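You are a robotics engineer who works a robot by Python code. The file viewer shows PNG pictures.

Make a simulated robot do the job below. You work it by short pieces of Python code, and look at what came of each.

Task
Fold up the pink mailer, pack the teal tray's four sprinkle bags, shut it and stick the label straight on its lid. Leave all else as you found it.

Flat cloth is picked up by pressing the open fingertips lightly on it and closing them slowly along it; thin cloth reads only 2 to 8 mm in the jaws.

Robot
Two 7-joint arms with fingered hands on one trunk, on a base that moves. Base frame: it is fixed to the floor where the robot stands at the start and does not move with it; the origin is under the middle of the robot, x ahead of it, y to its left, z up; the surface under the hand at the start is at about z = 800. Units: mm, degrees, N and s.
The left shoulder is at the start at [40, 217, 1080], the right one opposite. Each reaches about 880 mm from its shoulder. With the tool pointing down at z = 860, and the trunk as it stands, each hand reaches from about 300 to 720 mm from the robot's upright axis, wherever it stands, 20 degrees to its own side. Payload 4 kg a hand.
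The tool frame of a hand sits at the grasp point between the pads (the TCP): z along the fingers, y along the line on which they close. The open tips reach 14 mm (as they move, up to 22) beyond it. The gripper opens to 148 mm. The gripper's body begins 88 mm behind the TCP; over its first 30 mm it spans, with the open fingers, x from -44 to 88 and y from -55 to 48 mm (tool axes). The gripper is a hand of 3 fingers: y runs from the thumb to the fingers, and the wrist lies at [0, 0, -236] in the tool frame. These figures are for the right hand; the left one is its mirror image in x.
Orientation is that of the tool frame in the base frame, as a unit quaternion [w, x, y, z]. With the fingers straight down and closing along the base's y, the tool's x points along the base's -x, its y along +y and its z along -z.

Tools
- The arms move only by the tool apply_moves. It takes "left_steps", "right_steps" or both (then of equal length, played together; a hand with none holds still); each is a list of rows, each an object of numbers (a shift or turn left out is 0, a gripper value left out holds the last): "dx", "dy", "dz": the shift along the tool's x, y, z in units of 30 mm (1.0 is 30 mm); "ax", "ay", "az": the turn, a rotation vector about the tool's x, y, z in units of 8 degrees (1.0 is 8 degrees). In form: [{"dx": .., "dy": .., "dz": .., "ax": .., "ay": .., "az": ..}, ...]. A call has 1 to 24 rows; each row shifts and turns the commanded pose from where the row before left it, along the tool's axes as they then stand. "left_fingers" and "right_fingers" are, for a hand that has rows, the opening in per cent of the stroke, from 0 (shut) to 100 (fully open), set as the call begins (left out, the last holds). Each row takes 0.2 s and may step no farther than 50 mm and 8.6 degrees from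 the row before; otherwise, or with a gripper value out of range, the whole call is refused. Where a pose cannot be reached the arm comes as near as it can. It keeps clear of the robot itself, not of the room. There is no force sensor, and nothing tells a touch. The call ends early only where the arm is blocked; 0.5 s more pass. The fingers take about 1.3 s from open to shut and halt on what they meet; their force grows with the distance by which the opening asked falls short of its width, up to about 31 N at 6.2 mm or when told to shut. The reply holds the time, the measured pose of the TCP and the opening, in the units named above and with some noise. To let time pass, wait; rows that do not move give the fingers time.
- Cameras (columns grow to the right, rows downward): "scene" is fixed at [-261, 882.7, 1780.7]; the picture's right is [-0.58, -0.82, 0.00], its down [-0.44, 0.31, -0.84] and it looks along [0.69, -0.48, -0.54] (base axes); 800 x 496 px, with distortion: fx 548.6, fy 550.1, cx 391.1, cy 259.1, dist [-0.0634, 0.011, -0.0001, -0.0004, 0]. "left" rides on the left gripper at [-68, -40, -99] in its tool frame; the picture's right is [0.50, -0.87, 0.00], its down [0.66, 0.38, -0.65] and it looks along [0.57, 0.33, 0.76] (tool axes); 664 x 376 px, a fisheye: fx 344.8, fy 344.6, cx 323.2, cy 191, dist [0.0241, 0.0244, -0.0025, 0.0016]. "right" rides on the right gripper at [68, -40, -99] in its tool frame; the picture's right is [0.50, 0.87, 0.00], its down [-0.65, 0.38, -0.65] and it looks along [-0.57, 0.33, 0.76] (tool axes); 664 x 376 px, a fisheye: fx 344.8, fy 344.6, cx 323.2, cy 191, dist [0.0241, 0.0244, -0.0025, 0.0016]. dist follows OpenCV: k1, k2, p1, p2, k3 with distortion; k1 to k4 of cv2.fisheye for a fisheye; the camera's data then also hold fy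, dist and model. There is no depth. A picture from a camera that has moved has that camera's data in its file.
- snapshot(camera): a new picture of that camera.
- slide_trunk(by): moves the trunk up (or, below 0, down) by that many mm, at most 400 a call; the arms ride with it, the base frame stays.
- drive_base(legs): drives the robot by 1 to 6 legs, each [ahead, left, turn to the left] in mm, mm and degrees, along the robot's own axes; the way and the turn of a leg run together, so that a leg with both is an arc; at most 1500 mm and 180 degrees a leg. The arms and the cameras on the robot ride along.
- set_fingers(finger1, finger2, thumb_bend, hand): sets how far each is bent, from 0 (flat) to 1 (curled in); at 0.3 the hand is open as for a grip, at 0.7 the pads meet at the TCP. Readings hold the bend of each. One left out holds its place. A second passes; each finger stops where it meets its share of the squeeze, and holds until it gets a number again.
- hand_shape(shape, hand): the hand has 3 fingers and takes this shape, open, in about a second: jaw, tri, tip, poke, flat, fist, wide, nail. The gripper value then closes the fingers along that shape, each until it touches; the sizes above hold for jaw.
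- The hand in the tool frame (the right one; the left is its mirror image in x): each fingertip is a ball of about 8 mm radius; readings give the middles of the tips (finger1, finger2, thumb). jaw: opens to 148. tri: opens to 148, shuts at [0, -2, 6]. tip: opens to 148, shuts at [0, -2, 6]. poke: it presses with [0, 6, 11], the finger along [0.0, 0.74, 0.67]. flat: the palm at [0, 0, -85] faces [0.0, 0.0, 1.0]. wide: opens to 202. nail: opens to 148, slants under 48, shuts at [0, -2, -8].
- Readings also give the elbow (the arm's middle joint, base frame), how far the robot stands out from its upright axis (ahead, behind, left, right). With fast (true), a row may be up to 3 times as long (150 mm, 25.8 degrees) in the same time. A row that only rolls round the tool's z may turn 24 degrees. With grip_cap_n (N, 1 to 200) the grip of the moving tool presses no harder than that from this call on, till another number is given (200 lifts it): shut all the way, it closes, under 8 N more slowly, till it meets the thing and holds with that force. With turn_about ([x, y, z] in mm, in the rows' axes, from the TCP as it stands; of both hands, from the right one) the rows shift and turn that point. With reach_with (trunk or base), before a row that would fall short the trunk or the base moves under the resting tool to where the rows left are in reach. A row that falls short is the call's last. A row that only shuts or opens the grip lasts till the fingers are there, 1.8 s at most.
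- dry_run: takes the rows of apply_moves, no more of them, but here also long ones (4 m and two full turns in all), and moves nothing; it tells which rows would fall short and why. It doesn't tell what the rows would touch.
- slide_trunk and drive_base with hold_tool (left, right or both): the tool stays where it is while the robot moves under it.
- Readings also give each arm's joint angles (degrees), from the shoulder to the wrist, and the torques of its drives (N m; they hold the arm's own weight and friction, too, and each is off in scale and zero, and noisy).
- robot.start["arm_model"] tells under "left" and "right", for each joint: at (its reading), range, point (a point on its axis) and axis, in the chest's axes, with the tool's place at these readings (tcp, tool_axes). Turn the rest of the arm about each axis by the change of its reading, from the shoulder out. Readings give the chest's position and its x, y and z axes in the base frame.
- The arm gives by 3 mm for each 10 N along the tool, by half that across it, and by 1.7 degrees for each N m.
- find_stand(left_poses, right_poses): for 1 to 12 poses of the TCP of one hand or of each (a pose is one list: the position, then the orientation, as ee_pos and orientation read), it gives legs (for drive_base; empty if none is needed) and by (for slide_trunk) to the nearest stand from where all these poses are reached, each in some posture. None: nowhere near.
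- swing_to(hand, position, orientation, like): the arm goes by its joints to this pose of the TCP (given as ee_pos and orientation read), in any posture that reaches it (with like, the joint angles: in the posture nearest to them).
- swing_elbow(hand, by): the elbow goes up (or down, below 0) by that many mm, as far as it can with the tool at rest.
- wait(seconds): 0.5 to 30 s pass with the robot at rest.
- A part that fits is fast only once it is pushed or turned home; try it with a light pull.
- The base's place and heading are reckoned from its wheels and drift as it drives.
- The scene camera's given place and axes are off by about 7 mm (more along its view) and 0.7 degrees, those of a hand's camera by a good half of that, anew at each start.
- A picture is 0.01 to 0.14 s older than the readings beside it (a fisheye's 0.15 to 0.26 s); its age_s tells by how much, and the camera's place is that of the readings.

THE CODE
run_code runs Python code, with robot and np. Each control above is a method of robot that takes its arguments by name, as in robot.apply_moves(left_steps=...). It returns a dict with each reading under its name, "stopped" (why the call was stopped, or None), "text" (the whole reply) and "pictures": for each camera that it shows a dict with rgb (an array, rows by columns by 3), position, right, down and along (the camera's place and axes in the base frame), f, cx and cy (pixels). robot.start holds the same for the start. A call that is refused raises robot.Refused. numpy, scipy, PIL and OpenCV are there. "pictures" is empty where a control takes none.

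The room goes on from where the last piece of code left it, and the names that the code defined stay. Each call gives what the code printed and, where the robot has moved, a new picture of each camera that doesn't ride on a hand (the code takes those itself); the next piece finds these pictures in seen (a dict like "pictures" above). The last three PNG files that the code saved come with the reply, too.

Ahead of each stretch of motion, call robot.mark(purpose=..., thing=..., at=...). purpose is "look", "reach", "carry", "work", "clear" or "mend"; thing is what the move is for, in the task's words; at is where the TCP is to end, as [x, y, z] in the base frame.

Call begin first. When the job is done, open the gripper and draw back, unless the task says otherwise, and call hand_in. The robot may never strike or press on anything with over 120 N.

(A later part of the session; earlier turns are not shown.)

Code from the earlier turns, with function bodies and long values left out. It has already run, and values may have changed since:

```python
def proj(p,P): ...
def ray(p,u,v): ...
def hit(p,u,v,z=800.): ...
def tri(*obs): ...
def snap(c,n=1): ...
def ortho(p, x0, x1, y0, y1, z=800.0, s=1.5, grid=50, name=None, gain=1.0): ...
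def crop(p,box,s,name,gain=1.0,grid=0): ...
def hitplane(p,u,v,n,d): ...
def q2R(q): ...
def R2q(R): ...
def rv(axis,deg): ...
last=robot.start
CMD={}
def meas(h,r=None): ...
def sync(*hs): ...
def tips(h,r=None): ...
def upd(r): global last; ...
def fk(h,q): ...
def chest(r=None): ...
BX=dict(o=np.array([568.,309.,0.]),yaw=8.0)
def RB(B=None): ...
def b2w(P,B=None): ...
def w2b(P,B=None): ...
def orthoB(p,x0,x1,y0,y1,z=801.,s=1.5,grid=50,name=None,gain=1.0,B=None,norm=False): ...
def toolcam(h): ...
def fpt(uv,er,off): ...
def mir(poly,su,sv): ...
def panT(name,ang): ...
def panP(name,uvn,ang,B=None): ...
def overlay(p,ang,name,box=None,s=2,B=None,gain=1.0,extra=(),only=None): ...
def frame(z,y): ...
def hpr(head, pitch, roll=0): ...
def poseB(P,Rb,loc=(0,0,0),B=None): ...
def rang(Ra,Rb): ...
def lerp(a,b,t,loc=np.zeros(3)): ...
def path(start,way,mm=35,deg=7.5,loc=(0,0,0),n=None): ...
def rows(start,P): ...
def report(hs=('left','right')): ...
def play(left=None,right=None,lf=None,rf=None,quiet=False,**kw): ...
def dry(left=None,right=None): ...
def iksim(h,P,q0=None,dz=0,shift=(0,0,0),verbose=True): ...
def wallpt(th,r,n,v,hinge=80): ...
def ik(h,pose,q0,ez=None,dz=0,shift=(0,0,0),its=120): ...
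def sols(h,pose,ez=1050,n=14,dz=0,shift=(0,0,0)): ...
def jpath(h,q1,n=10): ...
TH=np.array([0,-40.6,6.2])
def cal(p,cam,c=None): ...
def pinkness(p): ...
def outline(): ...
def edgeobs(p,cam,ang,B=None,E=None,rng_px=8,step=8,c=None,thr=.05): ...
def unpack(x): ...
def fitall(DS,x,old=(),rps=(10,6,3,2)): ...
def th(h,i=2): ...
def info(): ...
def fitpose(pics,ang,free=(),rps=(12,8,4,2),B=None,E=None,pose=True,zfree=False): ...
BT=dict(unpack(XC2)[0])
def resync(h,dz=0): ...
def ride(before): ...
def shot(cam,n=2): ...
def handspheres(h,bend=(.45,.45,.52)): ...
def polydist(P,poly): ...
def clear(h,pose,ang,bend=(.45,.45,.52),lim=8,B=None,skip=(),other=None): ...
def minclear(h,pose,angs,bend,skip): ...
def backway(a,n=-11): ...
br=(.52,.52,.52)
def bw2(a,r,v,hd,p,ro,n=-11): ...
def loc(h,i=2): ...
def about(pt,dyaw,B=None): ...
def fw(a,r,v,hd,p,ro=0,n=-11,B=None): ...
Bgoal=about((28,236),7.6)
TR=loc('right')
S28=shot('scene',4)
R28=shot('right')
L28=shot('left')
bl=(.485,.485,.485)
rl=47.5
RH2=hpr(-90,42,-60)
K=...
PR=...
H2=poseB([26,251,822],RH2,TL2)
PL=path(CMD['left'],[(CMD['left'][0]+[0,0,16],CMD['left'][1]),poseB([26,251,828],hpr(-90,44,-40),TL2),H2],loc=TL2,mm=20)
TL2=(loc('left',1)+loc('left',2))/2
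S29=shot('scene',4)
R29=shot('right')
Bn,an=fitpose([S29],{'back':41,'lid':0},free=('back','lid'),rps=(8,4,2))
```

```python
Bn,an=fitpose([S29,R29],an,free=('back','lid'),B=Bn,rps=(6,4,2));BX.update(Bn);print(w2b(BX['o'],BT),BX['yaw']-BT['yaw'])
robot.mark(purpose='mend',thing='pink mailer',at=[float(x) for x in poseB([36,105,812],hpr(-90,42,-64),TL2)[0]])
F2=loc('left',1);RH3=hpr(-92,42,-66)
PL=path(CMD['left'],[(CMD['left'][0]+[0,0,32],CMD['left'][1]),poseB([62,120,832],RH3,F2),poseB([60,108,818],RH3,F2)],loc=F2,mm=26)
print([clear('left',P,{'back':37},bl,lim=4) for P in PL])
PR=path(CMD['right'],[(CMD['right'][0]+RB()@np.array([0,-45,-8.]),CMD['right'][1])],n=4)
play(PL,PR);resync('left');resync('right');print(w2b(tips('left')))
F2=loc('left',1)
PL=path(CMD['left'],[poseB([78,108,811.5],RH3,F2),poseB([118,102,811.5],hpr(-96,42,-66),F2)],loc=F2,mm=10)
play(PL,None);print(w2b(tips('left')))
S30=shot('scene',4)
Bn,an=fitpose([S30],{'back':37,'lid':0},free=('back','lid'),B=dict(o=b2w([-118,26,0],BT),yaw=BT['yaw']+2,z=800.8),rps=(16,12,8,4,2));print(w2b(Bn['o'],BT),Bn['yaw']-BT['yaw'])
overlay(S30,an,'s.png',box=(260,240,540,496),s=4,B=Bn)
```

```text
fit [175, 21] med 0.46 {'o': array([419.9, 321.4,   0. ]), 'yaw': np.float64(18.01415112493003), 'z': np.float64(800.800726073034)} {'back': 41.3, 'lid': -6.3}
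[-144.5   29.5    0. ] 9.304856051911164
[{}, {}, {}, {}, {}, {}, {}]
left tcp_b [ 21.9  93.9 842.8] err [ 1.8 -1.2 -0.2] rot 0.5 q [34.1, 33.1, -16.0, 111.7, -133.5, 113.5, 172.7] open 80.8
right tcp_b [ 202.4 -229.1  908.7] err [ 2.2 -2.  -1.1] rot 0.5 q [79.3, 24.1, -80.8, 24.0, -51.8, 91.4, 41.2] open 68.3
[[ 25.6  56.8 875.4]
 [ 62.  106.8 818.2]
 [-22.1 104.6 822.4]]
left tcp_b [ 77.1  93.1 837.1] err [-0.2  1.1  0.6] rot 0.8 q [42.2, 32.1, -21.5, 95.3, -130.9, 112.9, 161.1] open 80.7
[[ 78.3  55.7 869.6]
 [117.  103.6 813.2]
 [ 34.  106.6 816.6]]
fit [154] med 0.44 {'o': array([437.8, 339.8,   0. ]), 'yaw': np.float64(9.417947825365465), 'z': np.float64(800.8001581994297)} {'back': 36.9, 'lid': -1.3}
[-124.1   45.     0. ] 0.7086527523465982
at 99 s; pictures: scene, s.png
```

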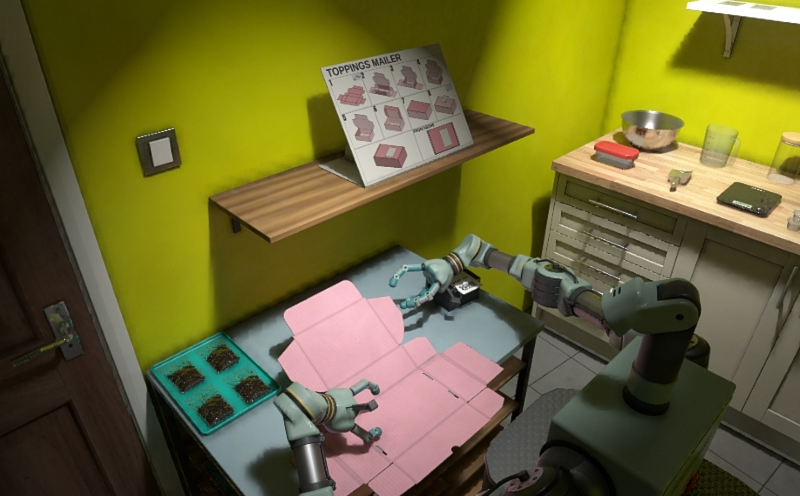

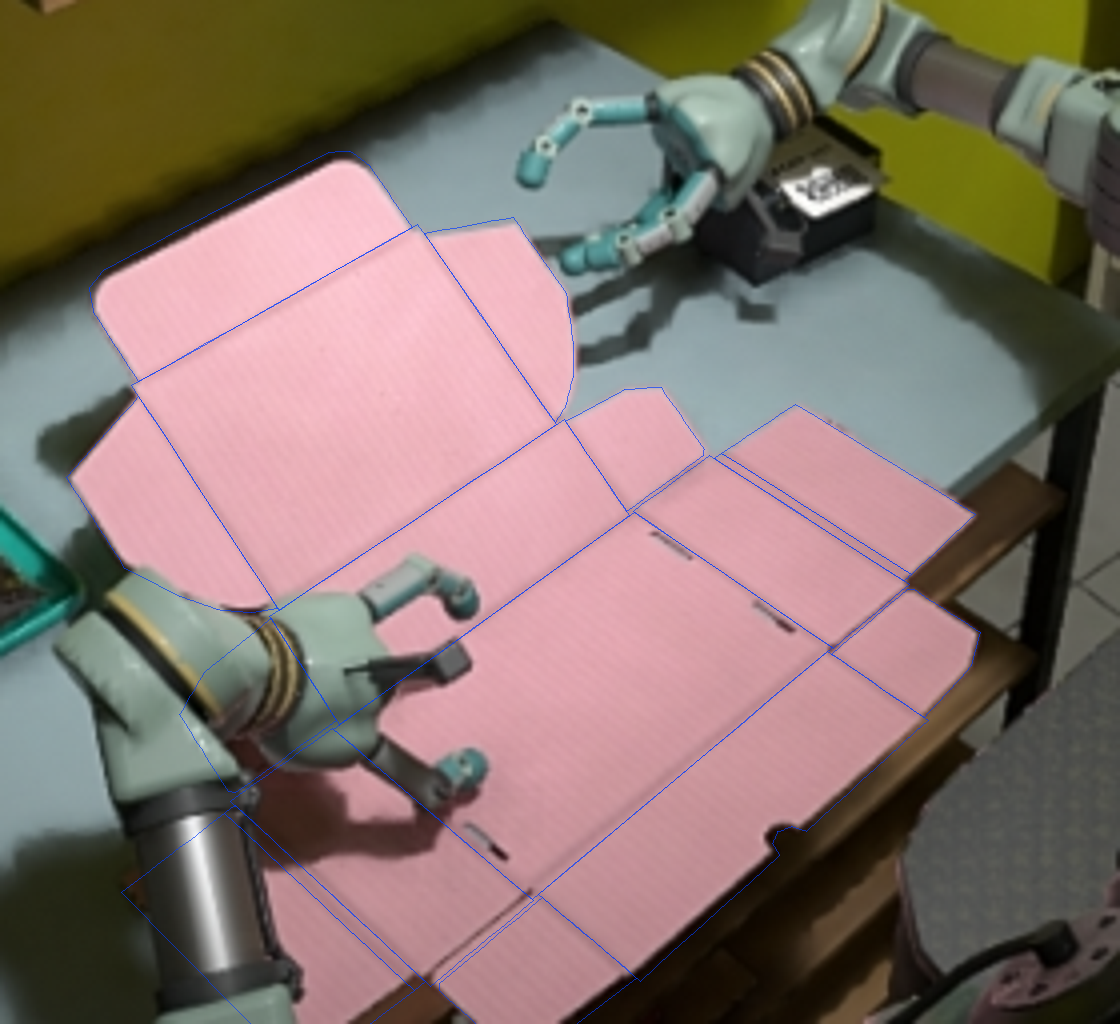

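```python
BX.update(Bn);print(w2b(np.array(last['left_elbow']),BT))
H2=poseB([24,251,819],RH2,TL2)
PL=path(CMD['left'],[(CMD['left'][0]+RB()@np.array([-10,10,16.]),CMD['left'][1]),poseB([24,235,828],RH2,TL2),H2],loc=TL2,mm=28)
K[0]=(33,152,-195,74,18,-18);K[1]=(33,152,-152,74,18,-18)
PR=path(CMD['right'],[bw2(*K[0])],loc=TH,n=len(PL))
print([clear('left',P,{'back':37},bl,lim=3) for P in PL],[clear('right',P,{'back':37,'lid':-1},br,lim=3) for P in PR+[bw2(*K[1])]])
robot.mark(purpose='reach',thing='pink mailer',at=[float(x) for x in bw2(*K[1])[0]])
play(PL,PR);resync('left');resync('right');print(w2b(tips('left')))
play([poseB([24,251,z],RH2,TL2) for z in (814,809,806,803)],path(CMD['right'],[bw2(*K[1])],loc=TH,n=4));info();print(w2b(tips('left')))
S29=shot('scene',4);R29=shot('right')
Bn,an=fitpose([S29],{'back':37,'lid':0},free=('back','lid'),rps=(8,4,2));print(w2b(Bn['o']))
overlay(S29,an,'s.png',box=(260,240,540,496),s=4);overlay(R29,an,'r.png',gain=1.5)
```

```text
[-332.1  396.3  865.9]
[{}, {}, {}, {}, {}, {}] [{}, {}, {}, {}, {}, {}, {}]
left tcp_b [ 22.6 240.8 841.7] err [-1.6  1.2  0.8] rot 0.6 q [41.7, 48.7, -19.9, 84.2, -119.2, 119.5, 132.6] open 81.1
right tcp_b [ 200.  -183.8  912.4] err [-3.   1.9 -0.8] rot 0.6 q [76.9, 32.1, -78.2, 47.5, -49.0, 72.3, 56.4] open 68.3
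[[ 22.5 203.5 874.3]
 [ 66.1 253.  820. ]
 [-19.3 253.1 818.1]]
left tcp_b [ 21.5 239.9 833.4] err [-2.8  0.3  8.5] rot 0.6 q [42.0, 48.4, -21.2, 82.4, -119.3, 119.5, 131.6] open 80.3
right tcp_b [ 202.8 -143.9  915.5] err [-0.3 -1.1  2.3] rot 0.6 q [76.8, 29.0, -78.2, 49.6, -49.0, 66.6, 61.0] open 68.3
left thumb [-20.8 253.  812.1] loc [0.2, -48.8, 5.0] tq [5.81, 5.38, -0.43, 0.42, -2.39, -1.71, -0.43] el [-245.  441.  913.]
right thumb [ 213.9 -153.7  876.1] loc [-0.3, -41.7, 5.7] tq [25.26, 1.79, 4.81, 1.47, 0.92, 0.19, 0.09] el [-131. -417. 1011.]
[[ 21.7 202.5 865.9]
 [ 63.7 250.8 811.8]
 [-20.8 253.  812.1]]
fit [160] med 0.40 {'o': array([442.3, 340.8,   0. ]), 'yaw': np.float64(8.237279539188746), 'z': np.float64(800.800250948243)} {'back': 34.7, 'lid': -0.9}
[4.6 0.2 0. ]
at 104 s; pictures: scene, s.png, r.png
```

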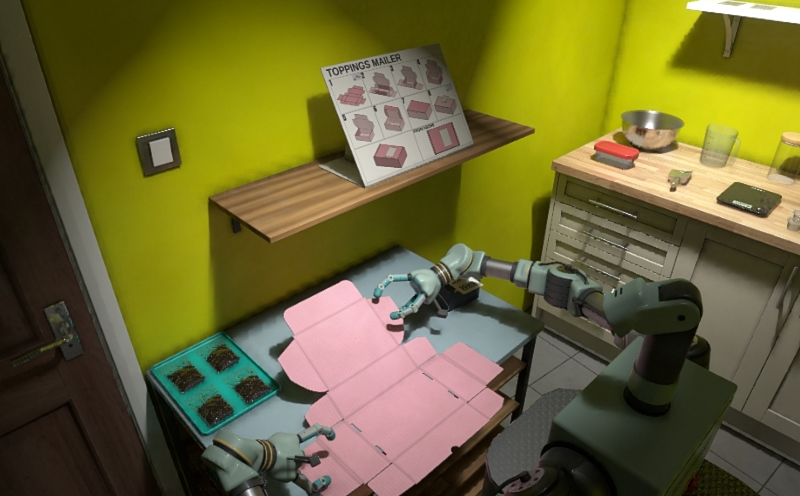

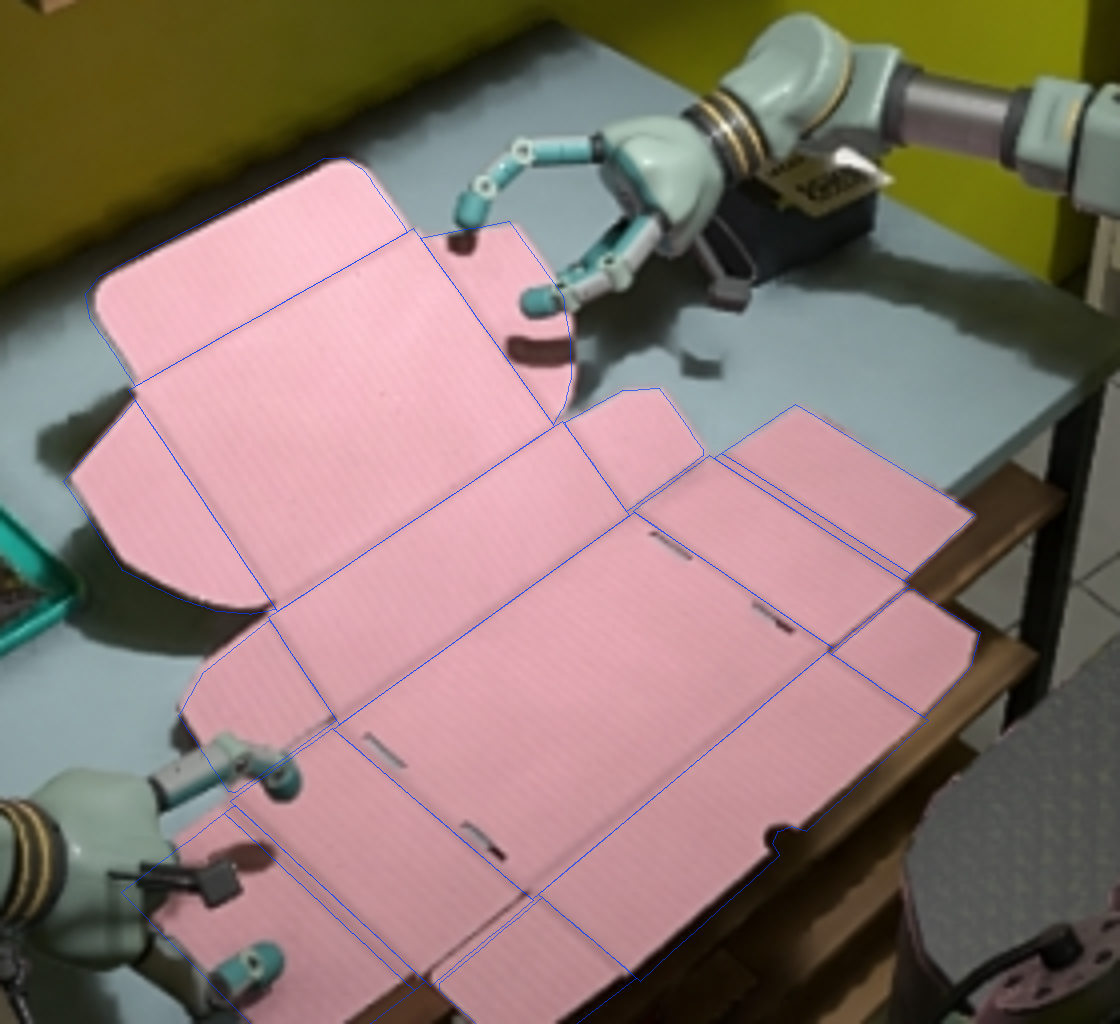

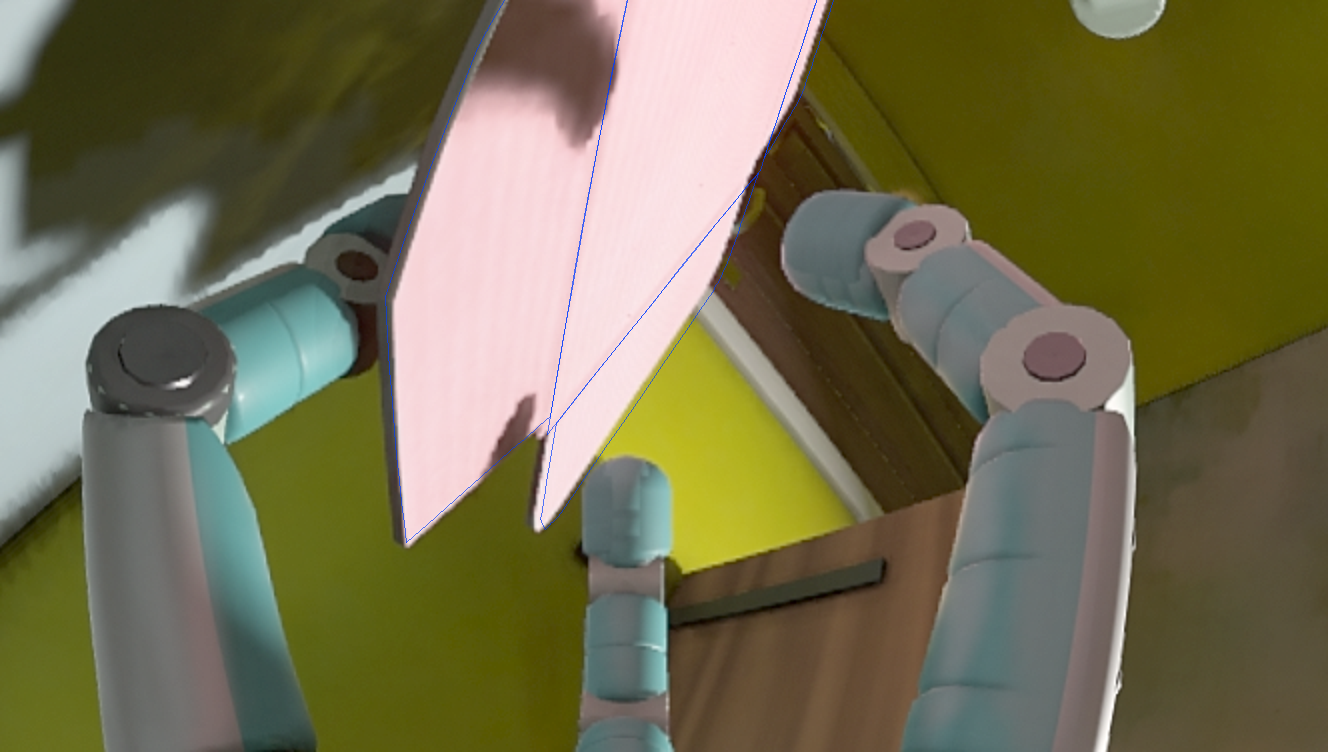

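```python
robot.mark(purpose='work',thing='pink mailer',at=[float(x) for x in bw2(*K[-1])[0]])
play(None,path(CMD['right'],[bw2(*k) for k in K[2:7]],loc=TH,mm=24));info()
S31=shot('scene',4);R31=shot('right')
Bn,an=fitpose([S31],{'back':108,'lid':3},free=('back','lid'),rps=(12,8,4,2));print(w2b(Bn['o']))
overlay(S31,an,'s.png',box=(260,240,540,496),s=4);overlay(R31,an,'r.png',gain=1.5)
```

```text
right tcp_b [   9.7 -145.6 1014.1] err [-1.4 -3.6 -0.4] rot 0.9 q [88.2, 51.1, -84.6, 94.5, -45.4, 64.6, 91.8] open 67.7
left thumb [-19.4 251.6 812. ] loc [0.5, -47.7, 6.1] tq [4.77, 5.69, -0.5, 0.64, -2.42, -1.6, -0.28] el [-245.  435.  912.]
right thumb [  10.6 -154.   972.9] loc [-0.3, -41.7, 5.7] tq [19.04, 0.97, 6.35, 0.94, 0.96, 0.21, 0.1] el [-209. -529. 1078.]
fit [67] med 0.27 {'o': array([438.8, 338.7,   0. ]), 'yaw': np.float64(7.844211585536069), 'z': np.float64(800.8001894995915)} {'back': 110.7, 'lid': 3.1}
[ 0.8 -1.3  0. ]
at 106 s; pictures: scene, s.png, r.png
```

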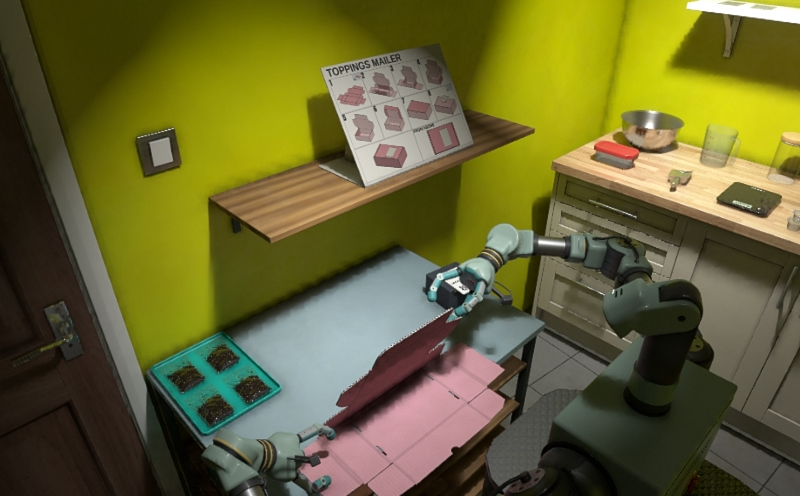

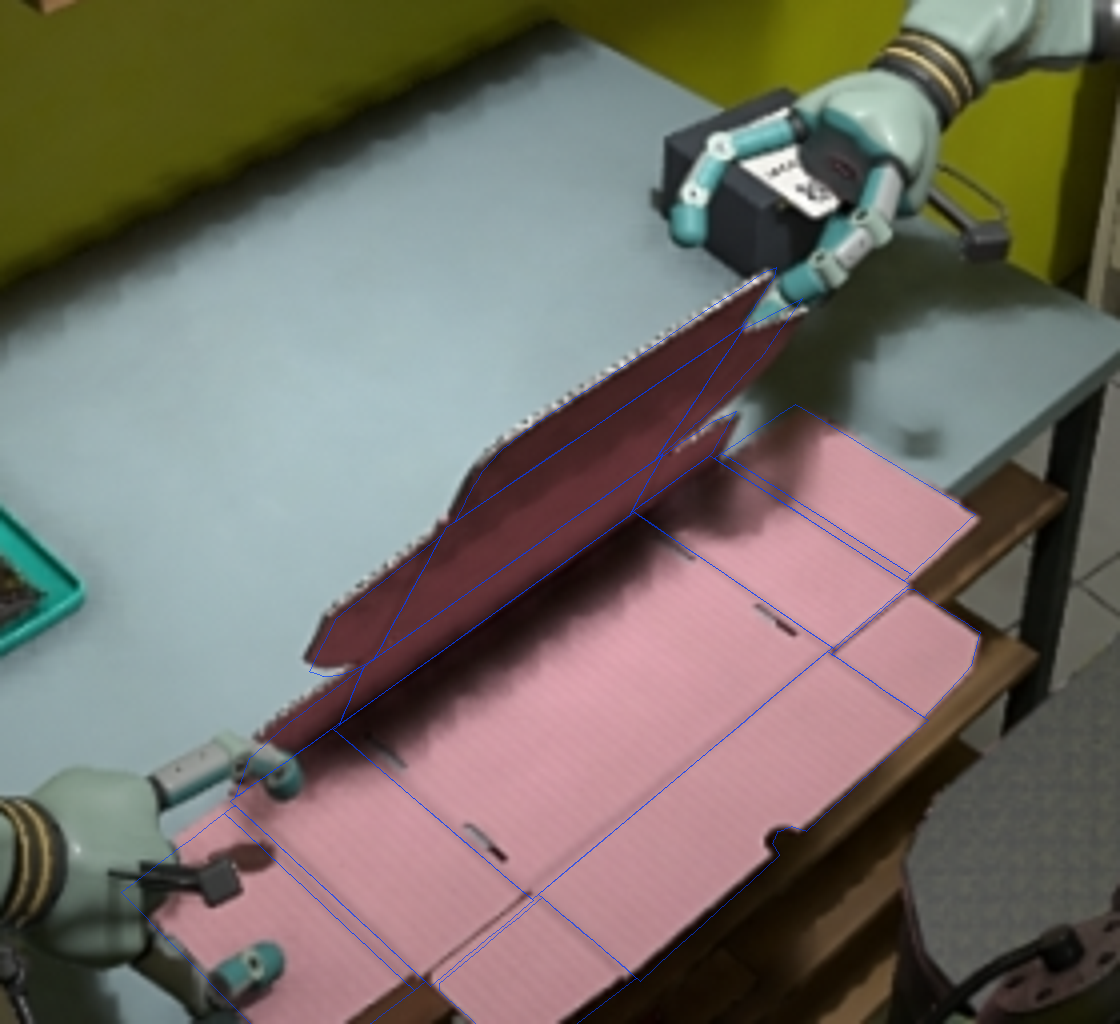

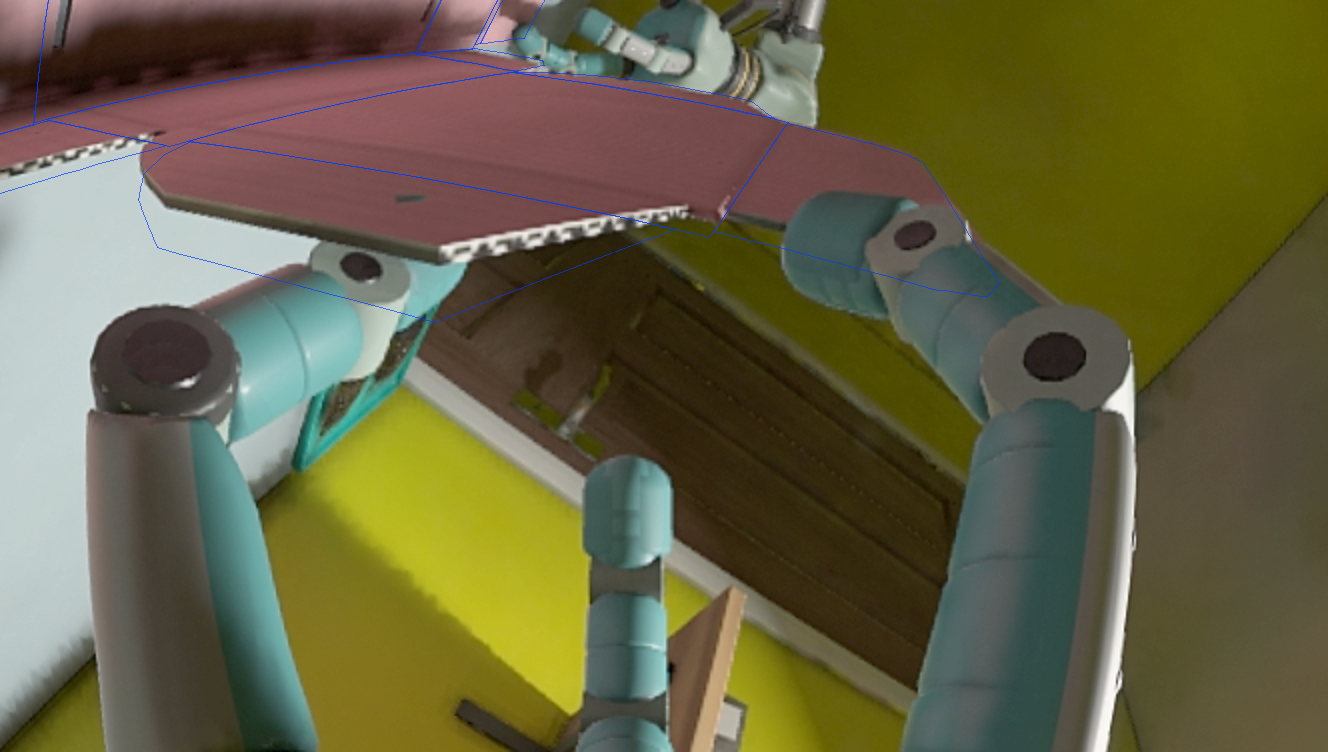

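```python
play(None,path(CMD['right'],[bw2(*k) for k in K[7:]],loc=TH,mm=22));info()
S32=shot('scene',4);R32=shot('right');L32=shot('left')
overlay(S32,{'back':168},'s.png',box=(260,240,540,496),s=4);overlay(L32,{'back':168},'l.png',gain=1.5)
```

```text
right tcp_b [-100.2 -133.8  875.3] err [ 3.  -1.4  0.4] rot 0.6 q [85.7, 58.4, -99.2, 121.5, -65.2, 42.1, 112.8] open 68.5
left thumb [-19.5 251.7 811.9] loc [0.5, -47.7, 6.1] tq [5.04, 5.47, -0.27, 0.25, -2.38, -1.59, -0.26] el [-246.  437.  915.]
right thumb [ -98.6 -152.9  835.8] loc [-0.7, -43.5, 5.9] tq [14.2, 0.66, 4.66, 0.55, 0.4, 0.03, 0.11] el [-246. -556. 1058.]
at 109 s; pictures: scene, s.png, l.png
```

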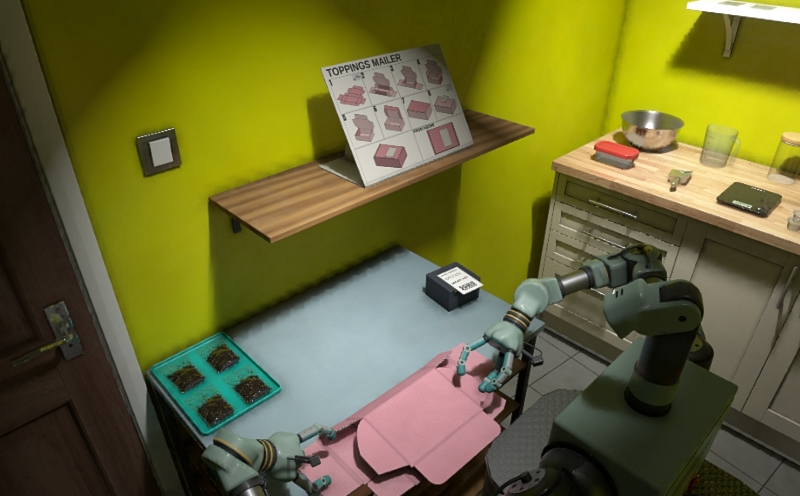

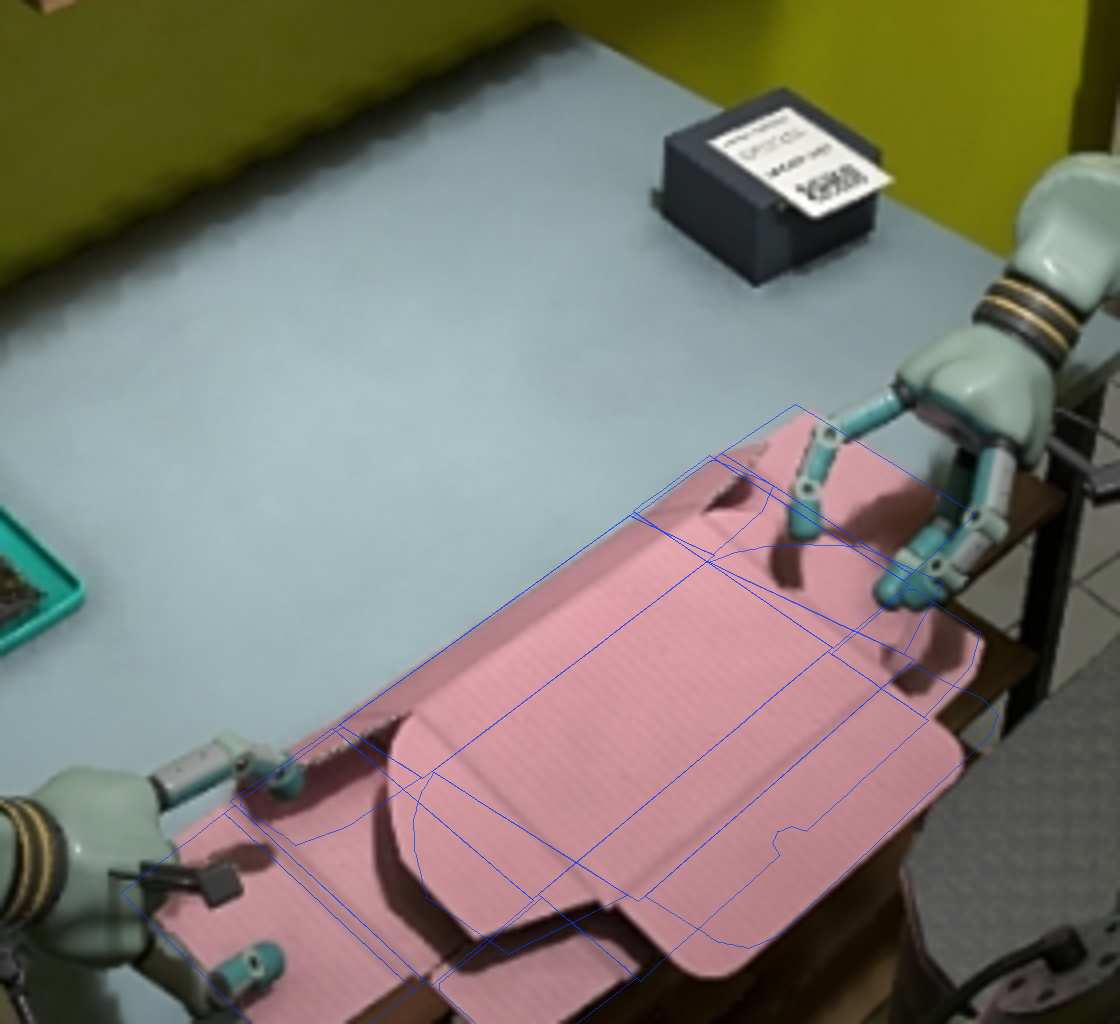

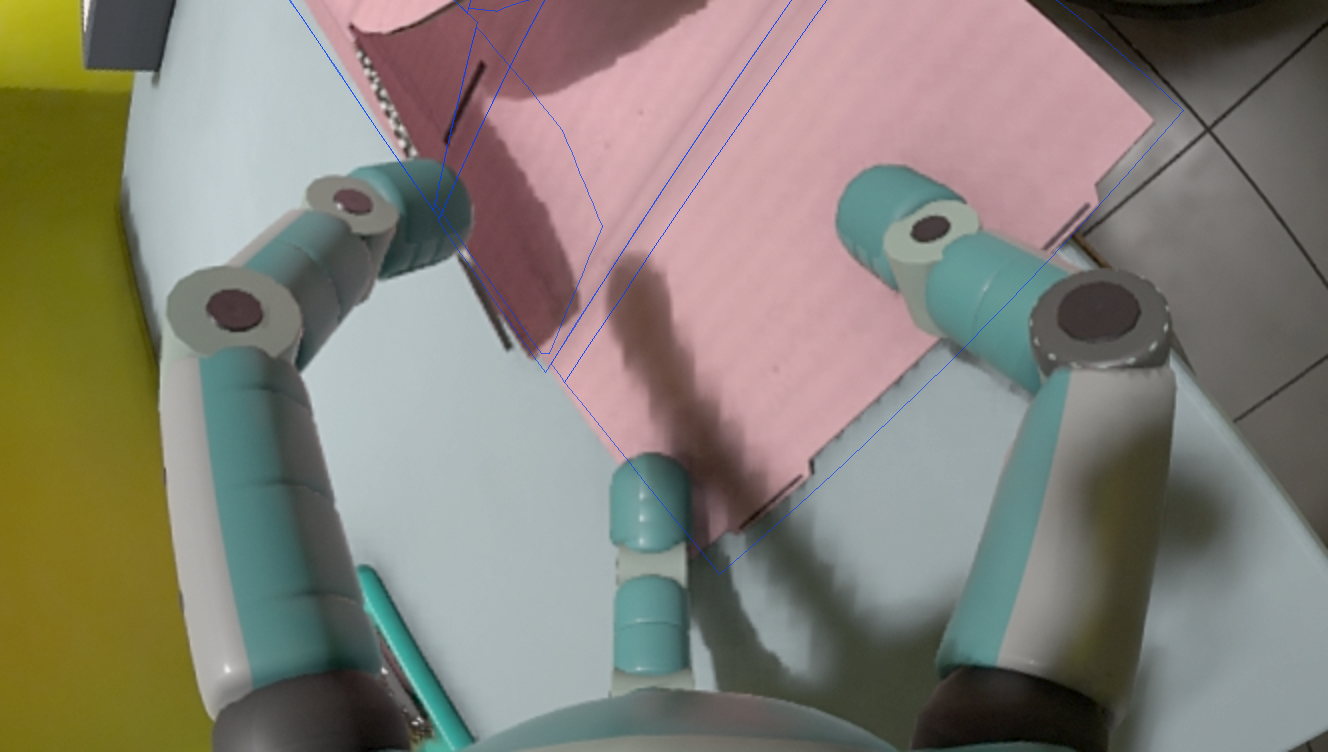

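```python
E2=[e for e in outline()]
Bn,an=fitpose([S32],{'back':135,'lid':52},free=('back','lid'),rps=(16,12,8,4,2));print(w2b(Bn['o']))
overlay(S32,an,'s.png',box=(300,320,540,496),s=5.5,B=Bn);overlay(R32,an,'r.png',gain=1.5,B=Bn)
```

```text
fit [79] med 0.15 {'o': array([438.1, 338.2,   0. ]), 'yaw': np.float64(7.540834627631894), 'z': np.float64(800.8001663460572)} {'back': 134.7, 'lid': 64.2}
[ 0.  -1.7  0. ]
at 109 s; pictures: s.png, r.png
```

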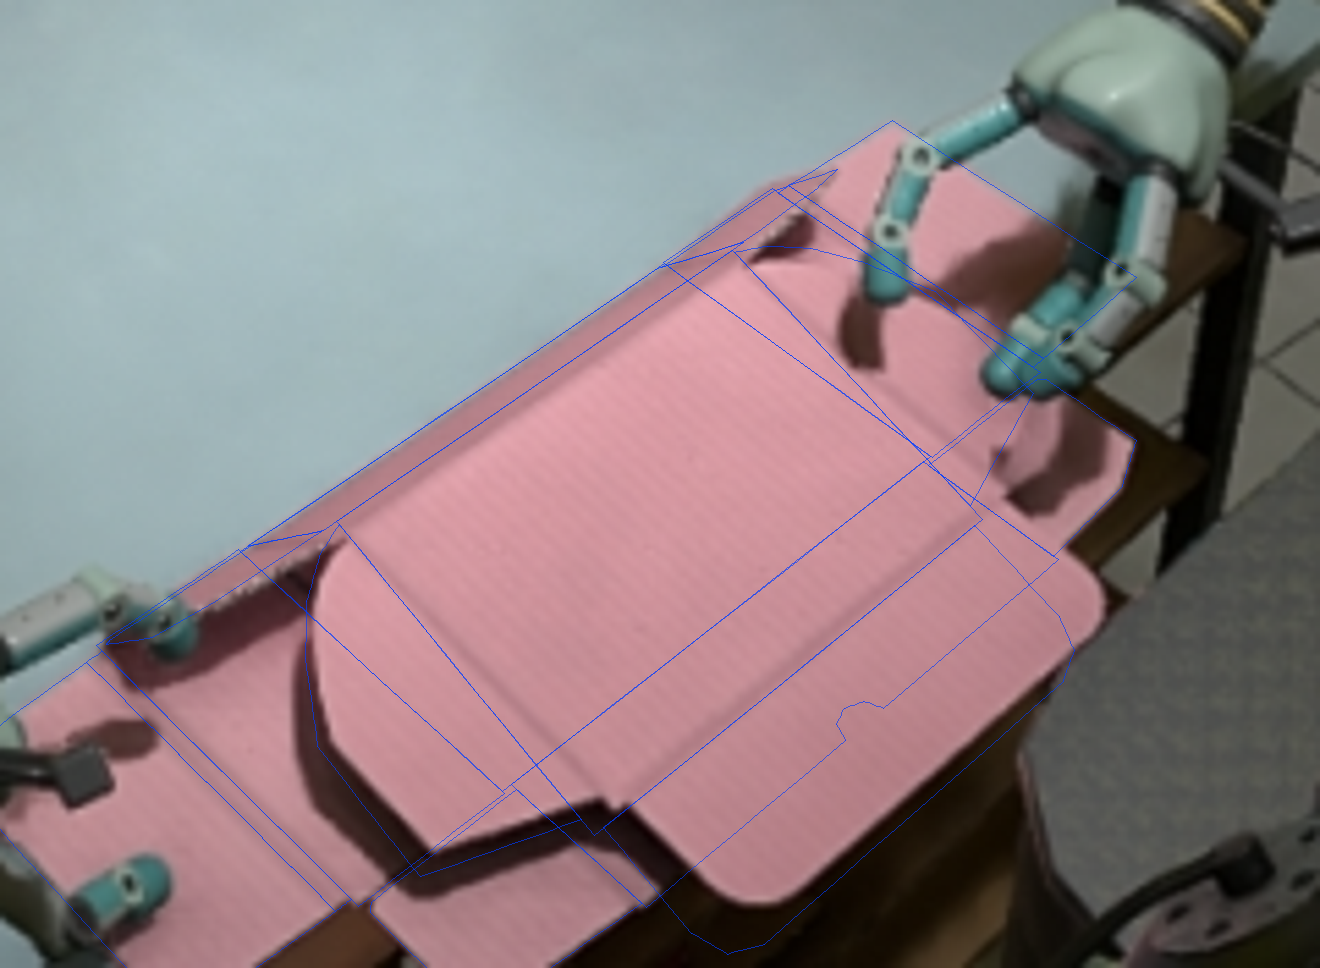

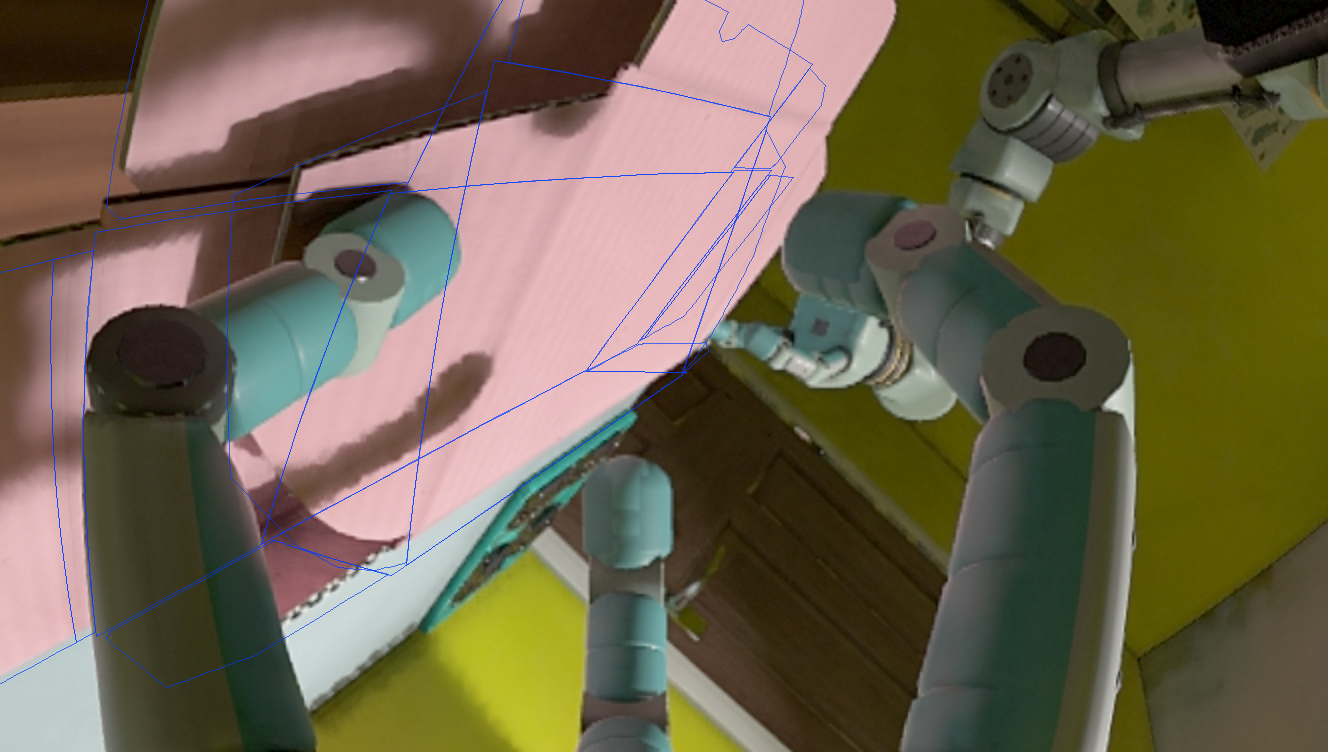

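```python
BX['yaw']-=1.0;BX['o']=BX['o']+RB()@np.array([-2.,-1,0])
Rr=hpr(92,36)
W=[poseB([-70,-125,842],Rr,TH),poseB([-30,-100,850],Rr,TH),poseB([8,-90,855],Rr,TH),poseB([26,-88,853],Rr,TH)]+[poseB(wallpt(a,62,-11,-88),Rr,TH) for a in (152,160)]
play(None,path(CMD['right'],W,loc=TH,mm=14));info()
S33=shot('scene',4);R33=shot('right');L33=shot('left')
overlay(S33,{'back':158,'lid':15},'s.png',box=(300,320,540,496),s=5.5);overlay(L33,{'back':158,'lid':15},'l.png',gain=1.5)
```

```text
right tcp_b [ 24.8 -68.9 877.2] err [-0.   0.2  8.2] rot 0.8 q [85.9, 39.0, -95.5, 95.1, -62.3, 50.3, 107.4] open 62.3
left thumb [-20.9 253.1 812. ] loc [0.5, -47.7, 6.1] tq [4.93, 4.35, -1.47, 0.89, -1.66, -0.48, -0.25] el [-252.  436.  911.]
right thumb [ 25.7 -84.4 849.9] loc [-0.1, -31.2, 3.2] tq [14.1, 1.43, 1.78, -0.61, -1.74, -0.58, -0.04] el [-147. -472. 1054.]
at 114 s; pictures: scene, s.png, l.png
```

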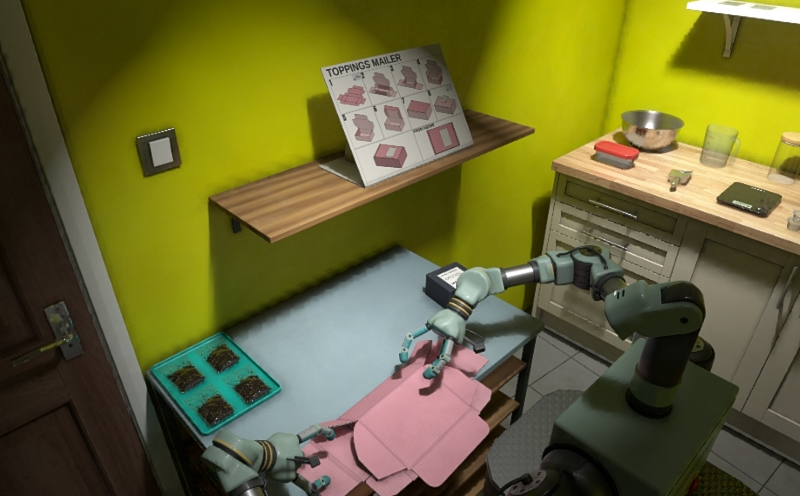

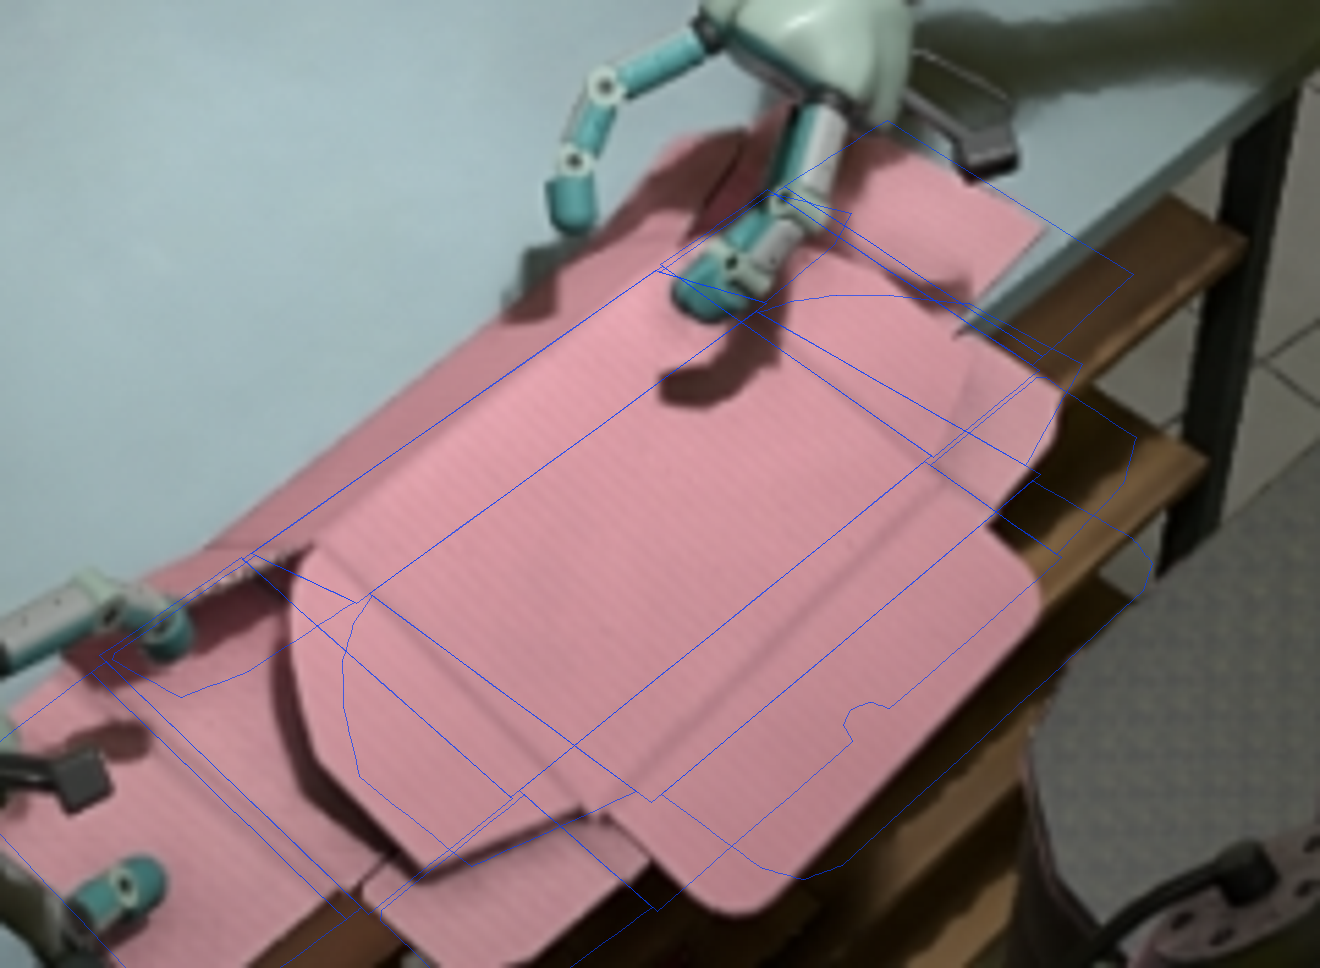

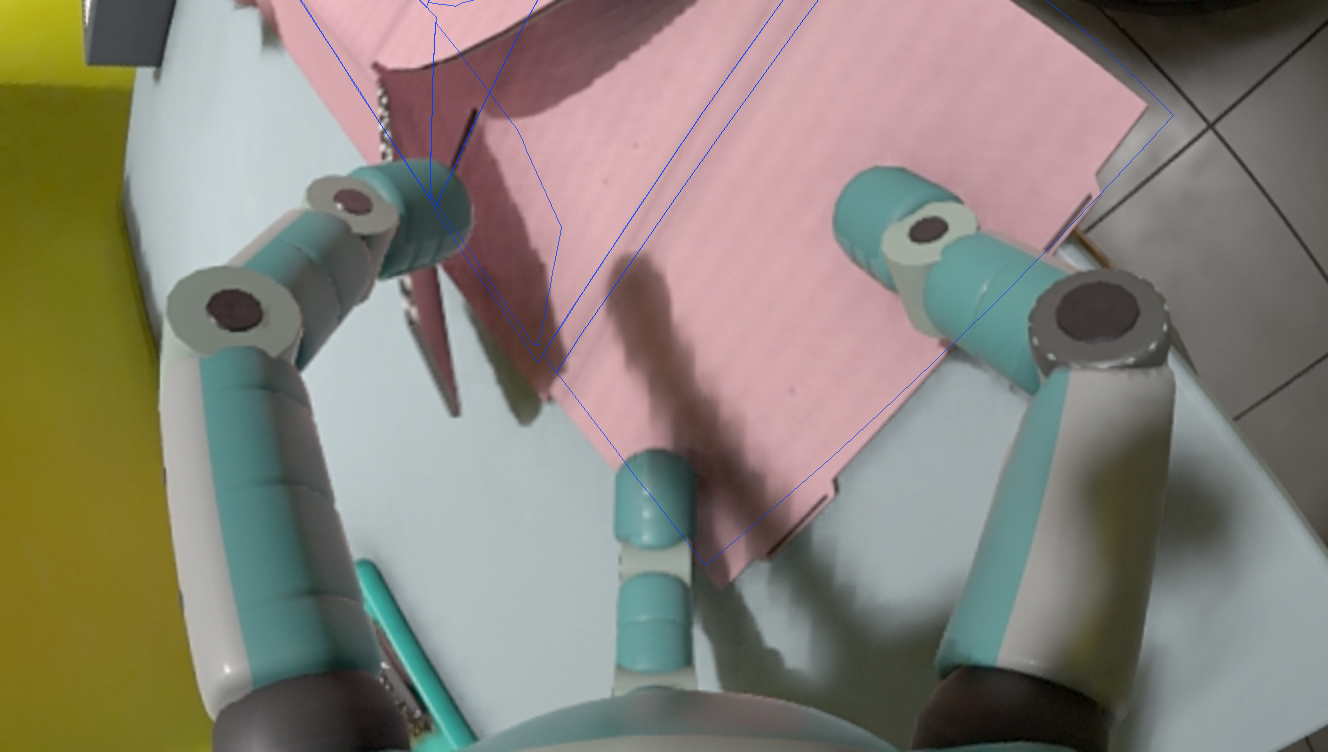

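```python
robot.mark(purpose='clear',thing='pink mailer',at=[float(x) for x in poseB([120,-235,945],hpr(92,25),TH)[0]])
W=[poseB([26,-88,866],Rr,TH),poseB([45,-100,895],hpr(92,30),TH),poseB([85,-130,925],hpr(92,22),TH),poseB([125,-165,935],hpr(92,20),TH),poseB([140,-225,935],hpr(92,20),TH)]
play(None,path(CMD['right'],W,loc=TH,mm=20));info()
S34=shot('scene',4);R34=shot('right');L34=shot('left')
crop(S34,(260,240,540,496),4,'s.png');crop(R34,(0,0,664,376),2,'r.png',gain=1.5);print(last['time_s'])
```

```text
right tcp_b [ 140.9 -217.9  974. ] err [ 1.1 -1.  -1.3] rot 0.6 q [86.4, 34.0, -85.9, 42.2, -55.0, 102.4, 58.8] open 68.5
left thumb [-19.9 252.8 813.6] loc [-0.1, -48.4, 5.1] tq [3.93, 5.19, -0.7, 0.92, -2.04, -1.03, -0.21] el [-250.  434.  914.]
right thumb [ 141.5 -226.3  931.8] loc [-0.2, -42.6, 6.1] tq [23.99, 1.42, 4.74, 0.83, 1.08, 0.41, 0.11] el [-132. -447. 1060.]
118.6
at 119 s; pictures: scene, s.png, r.png
```

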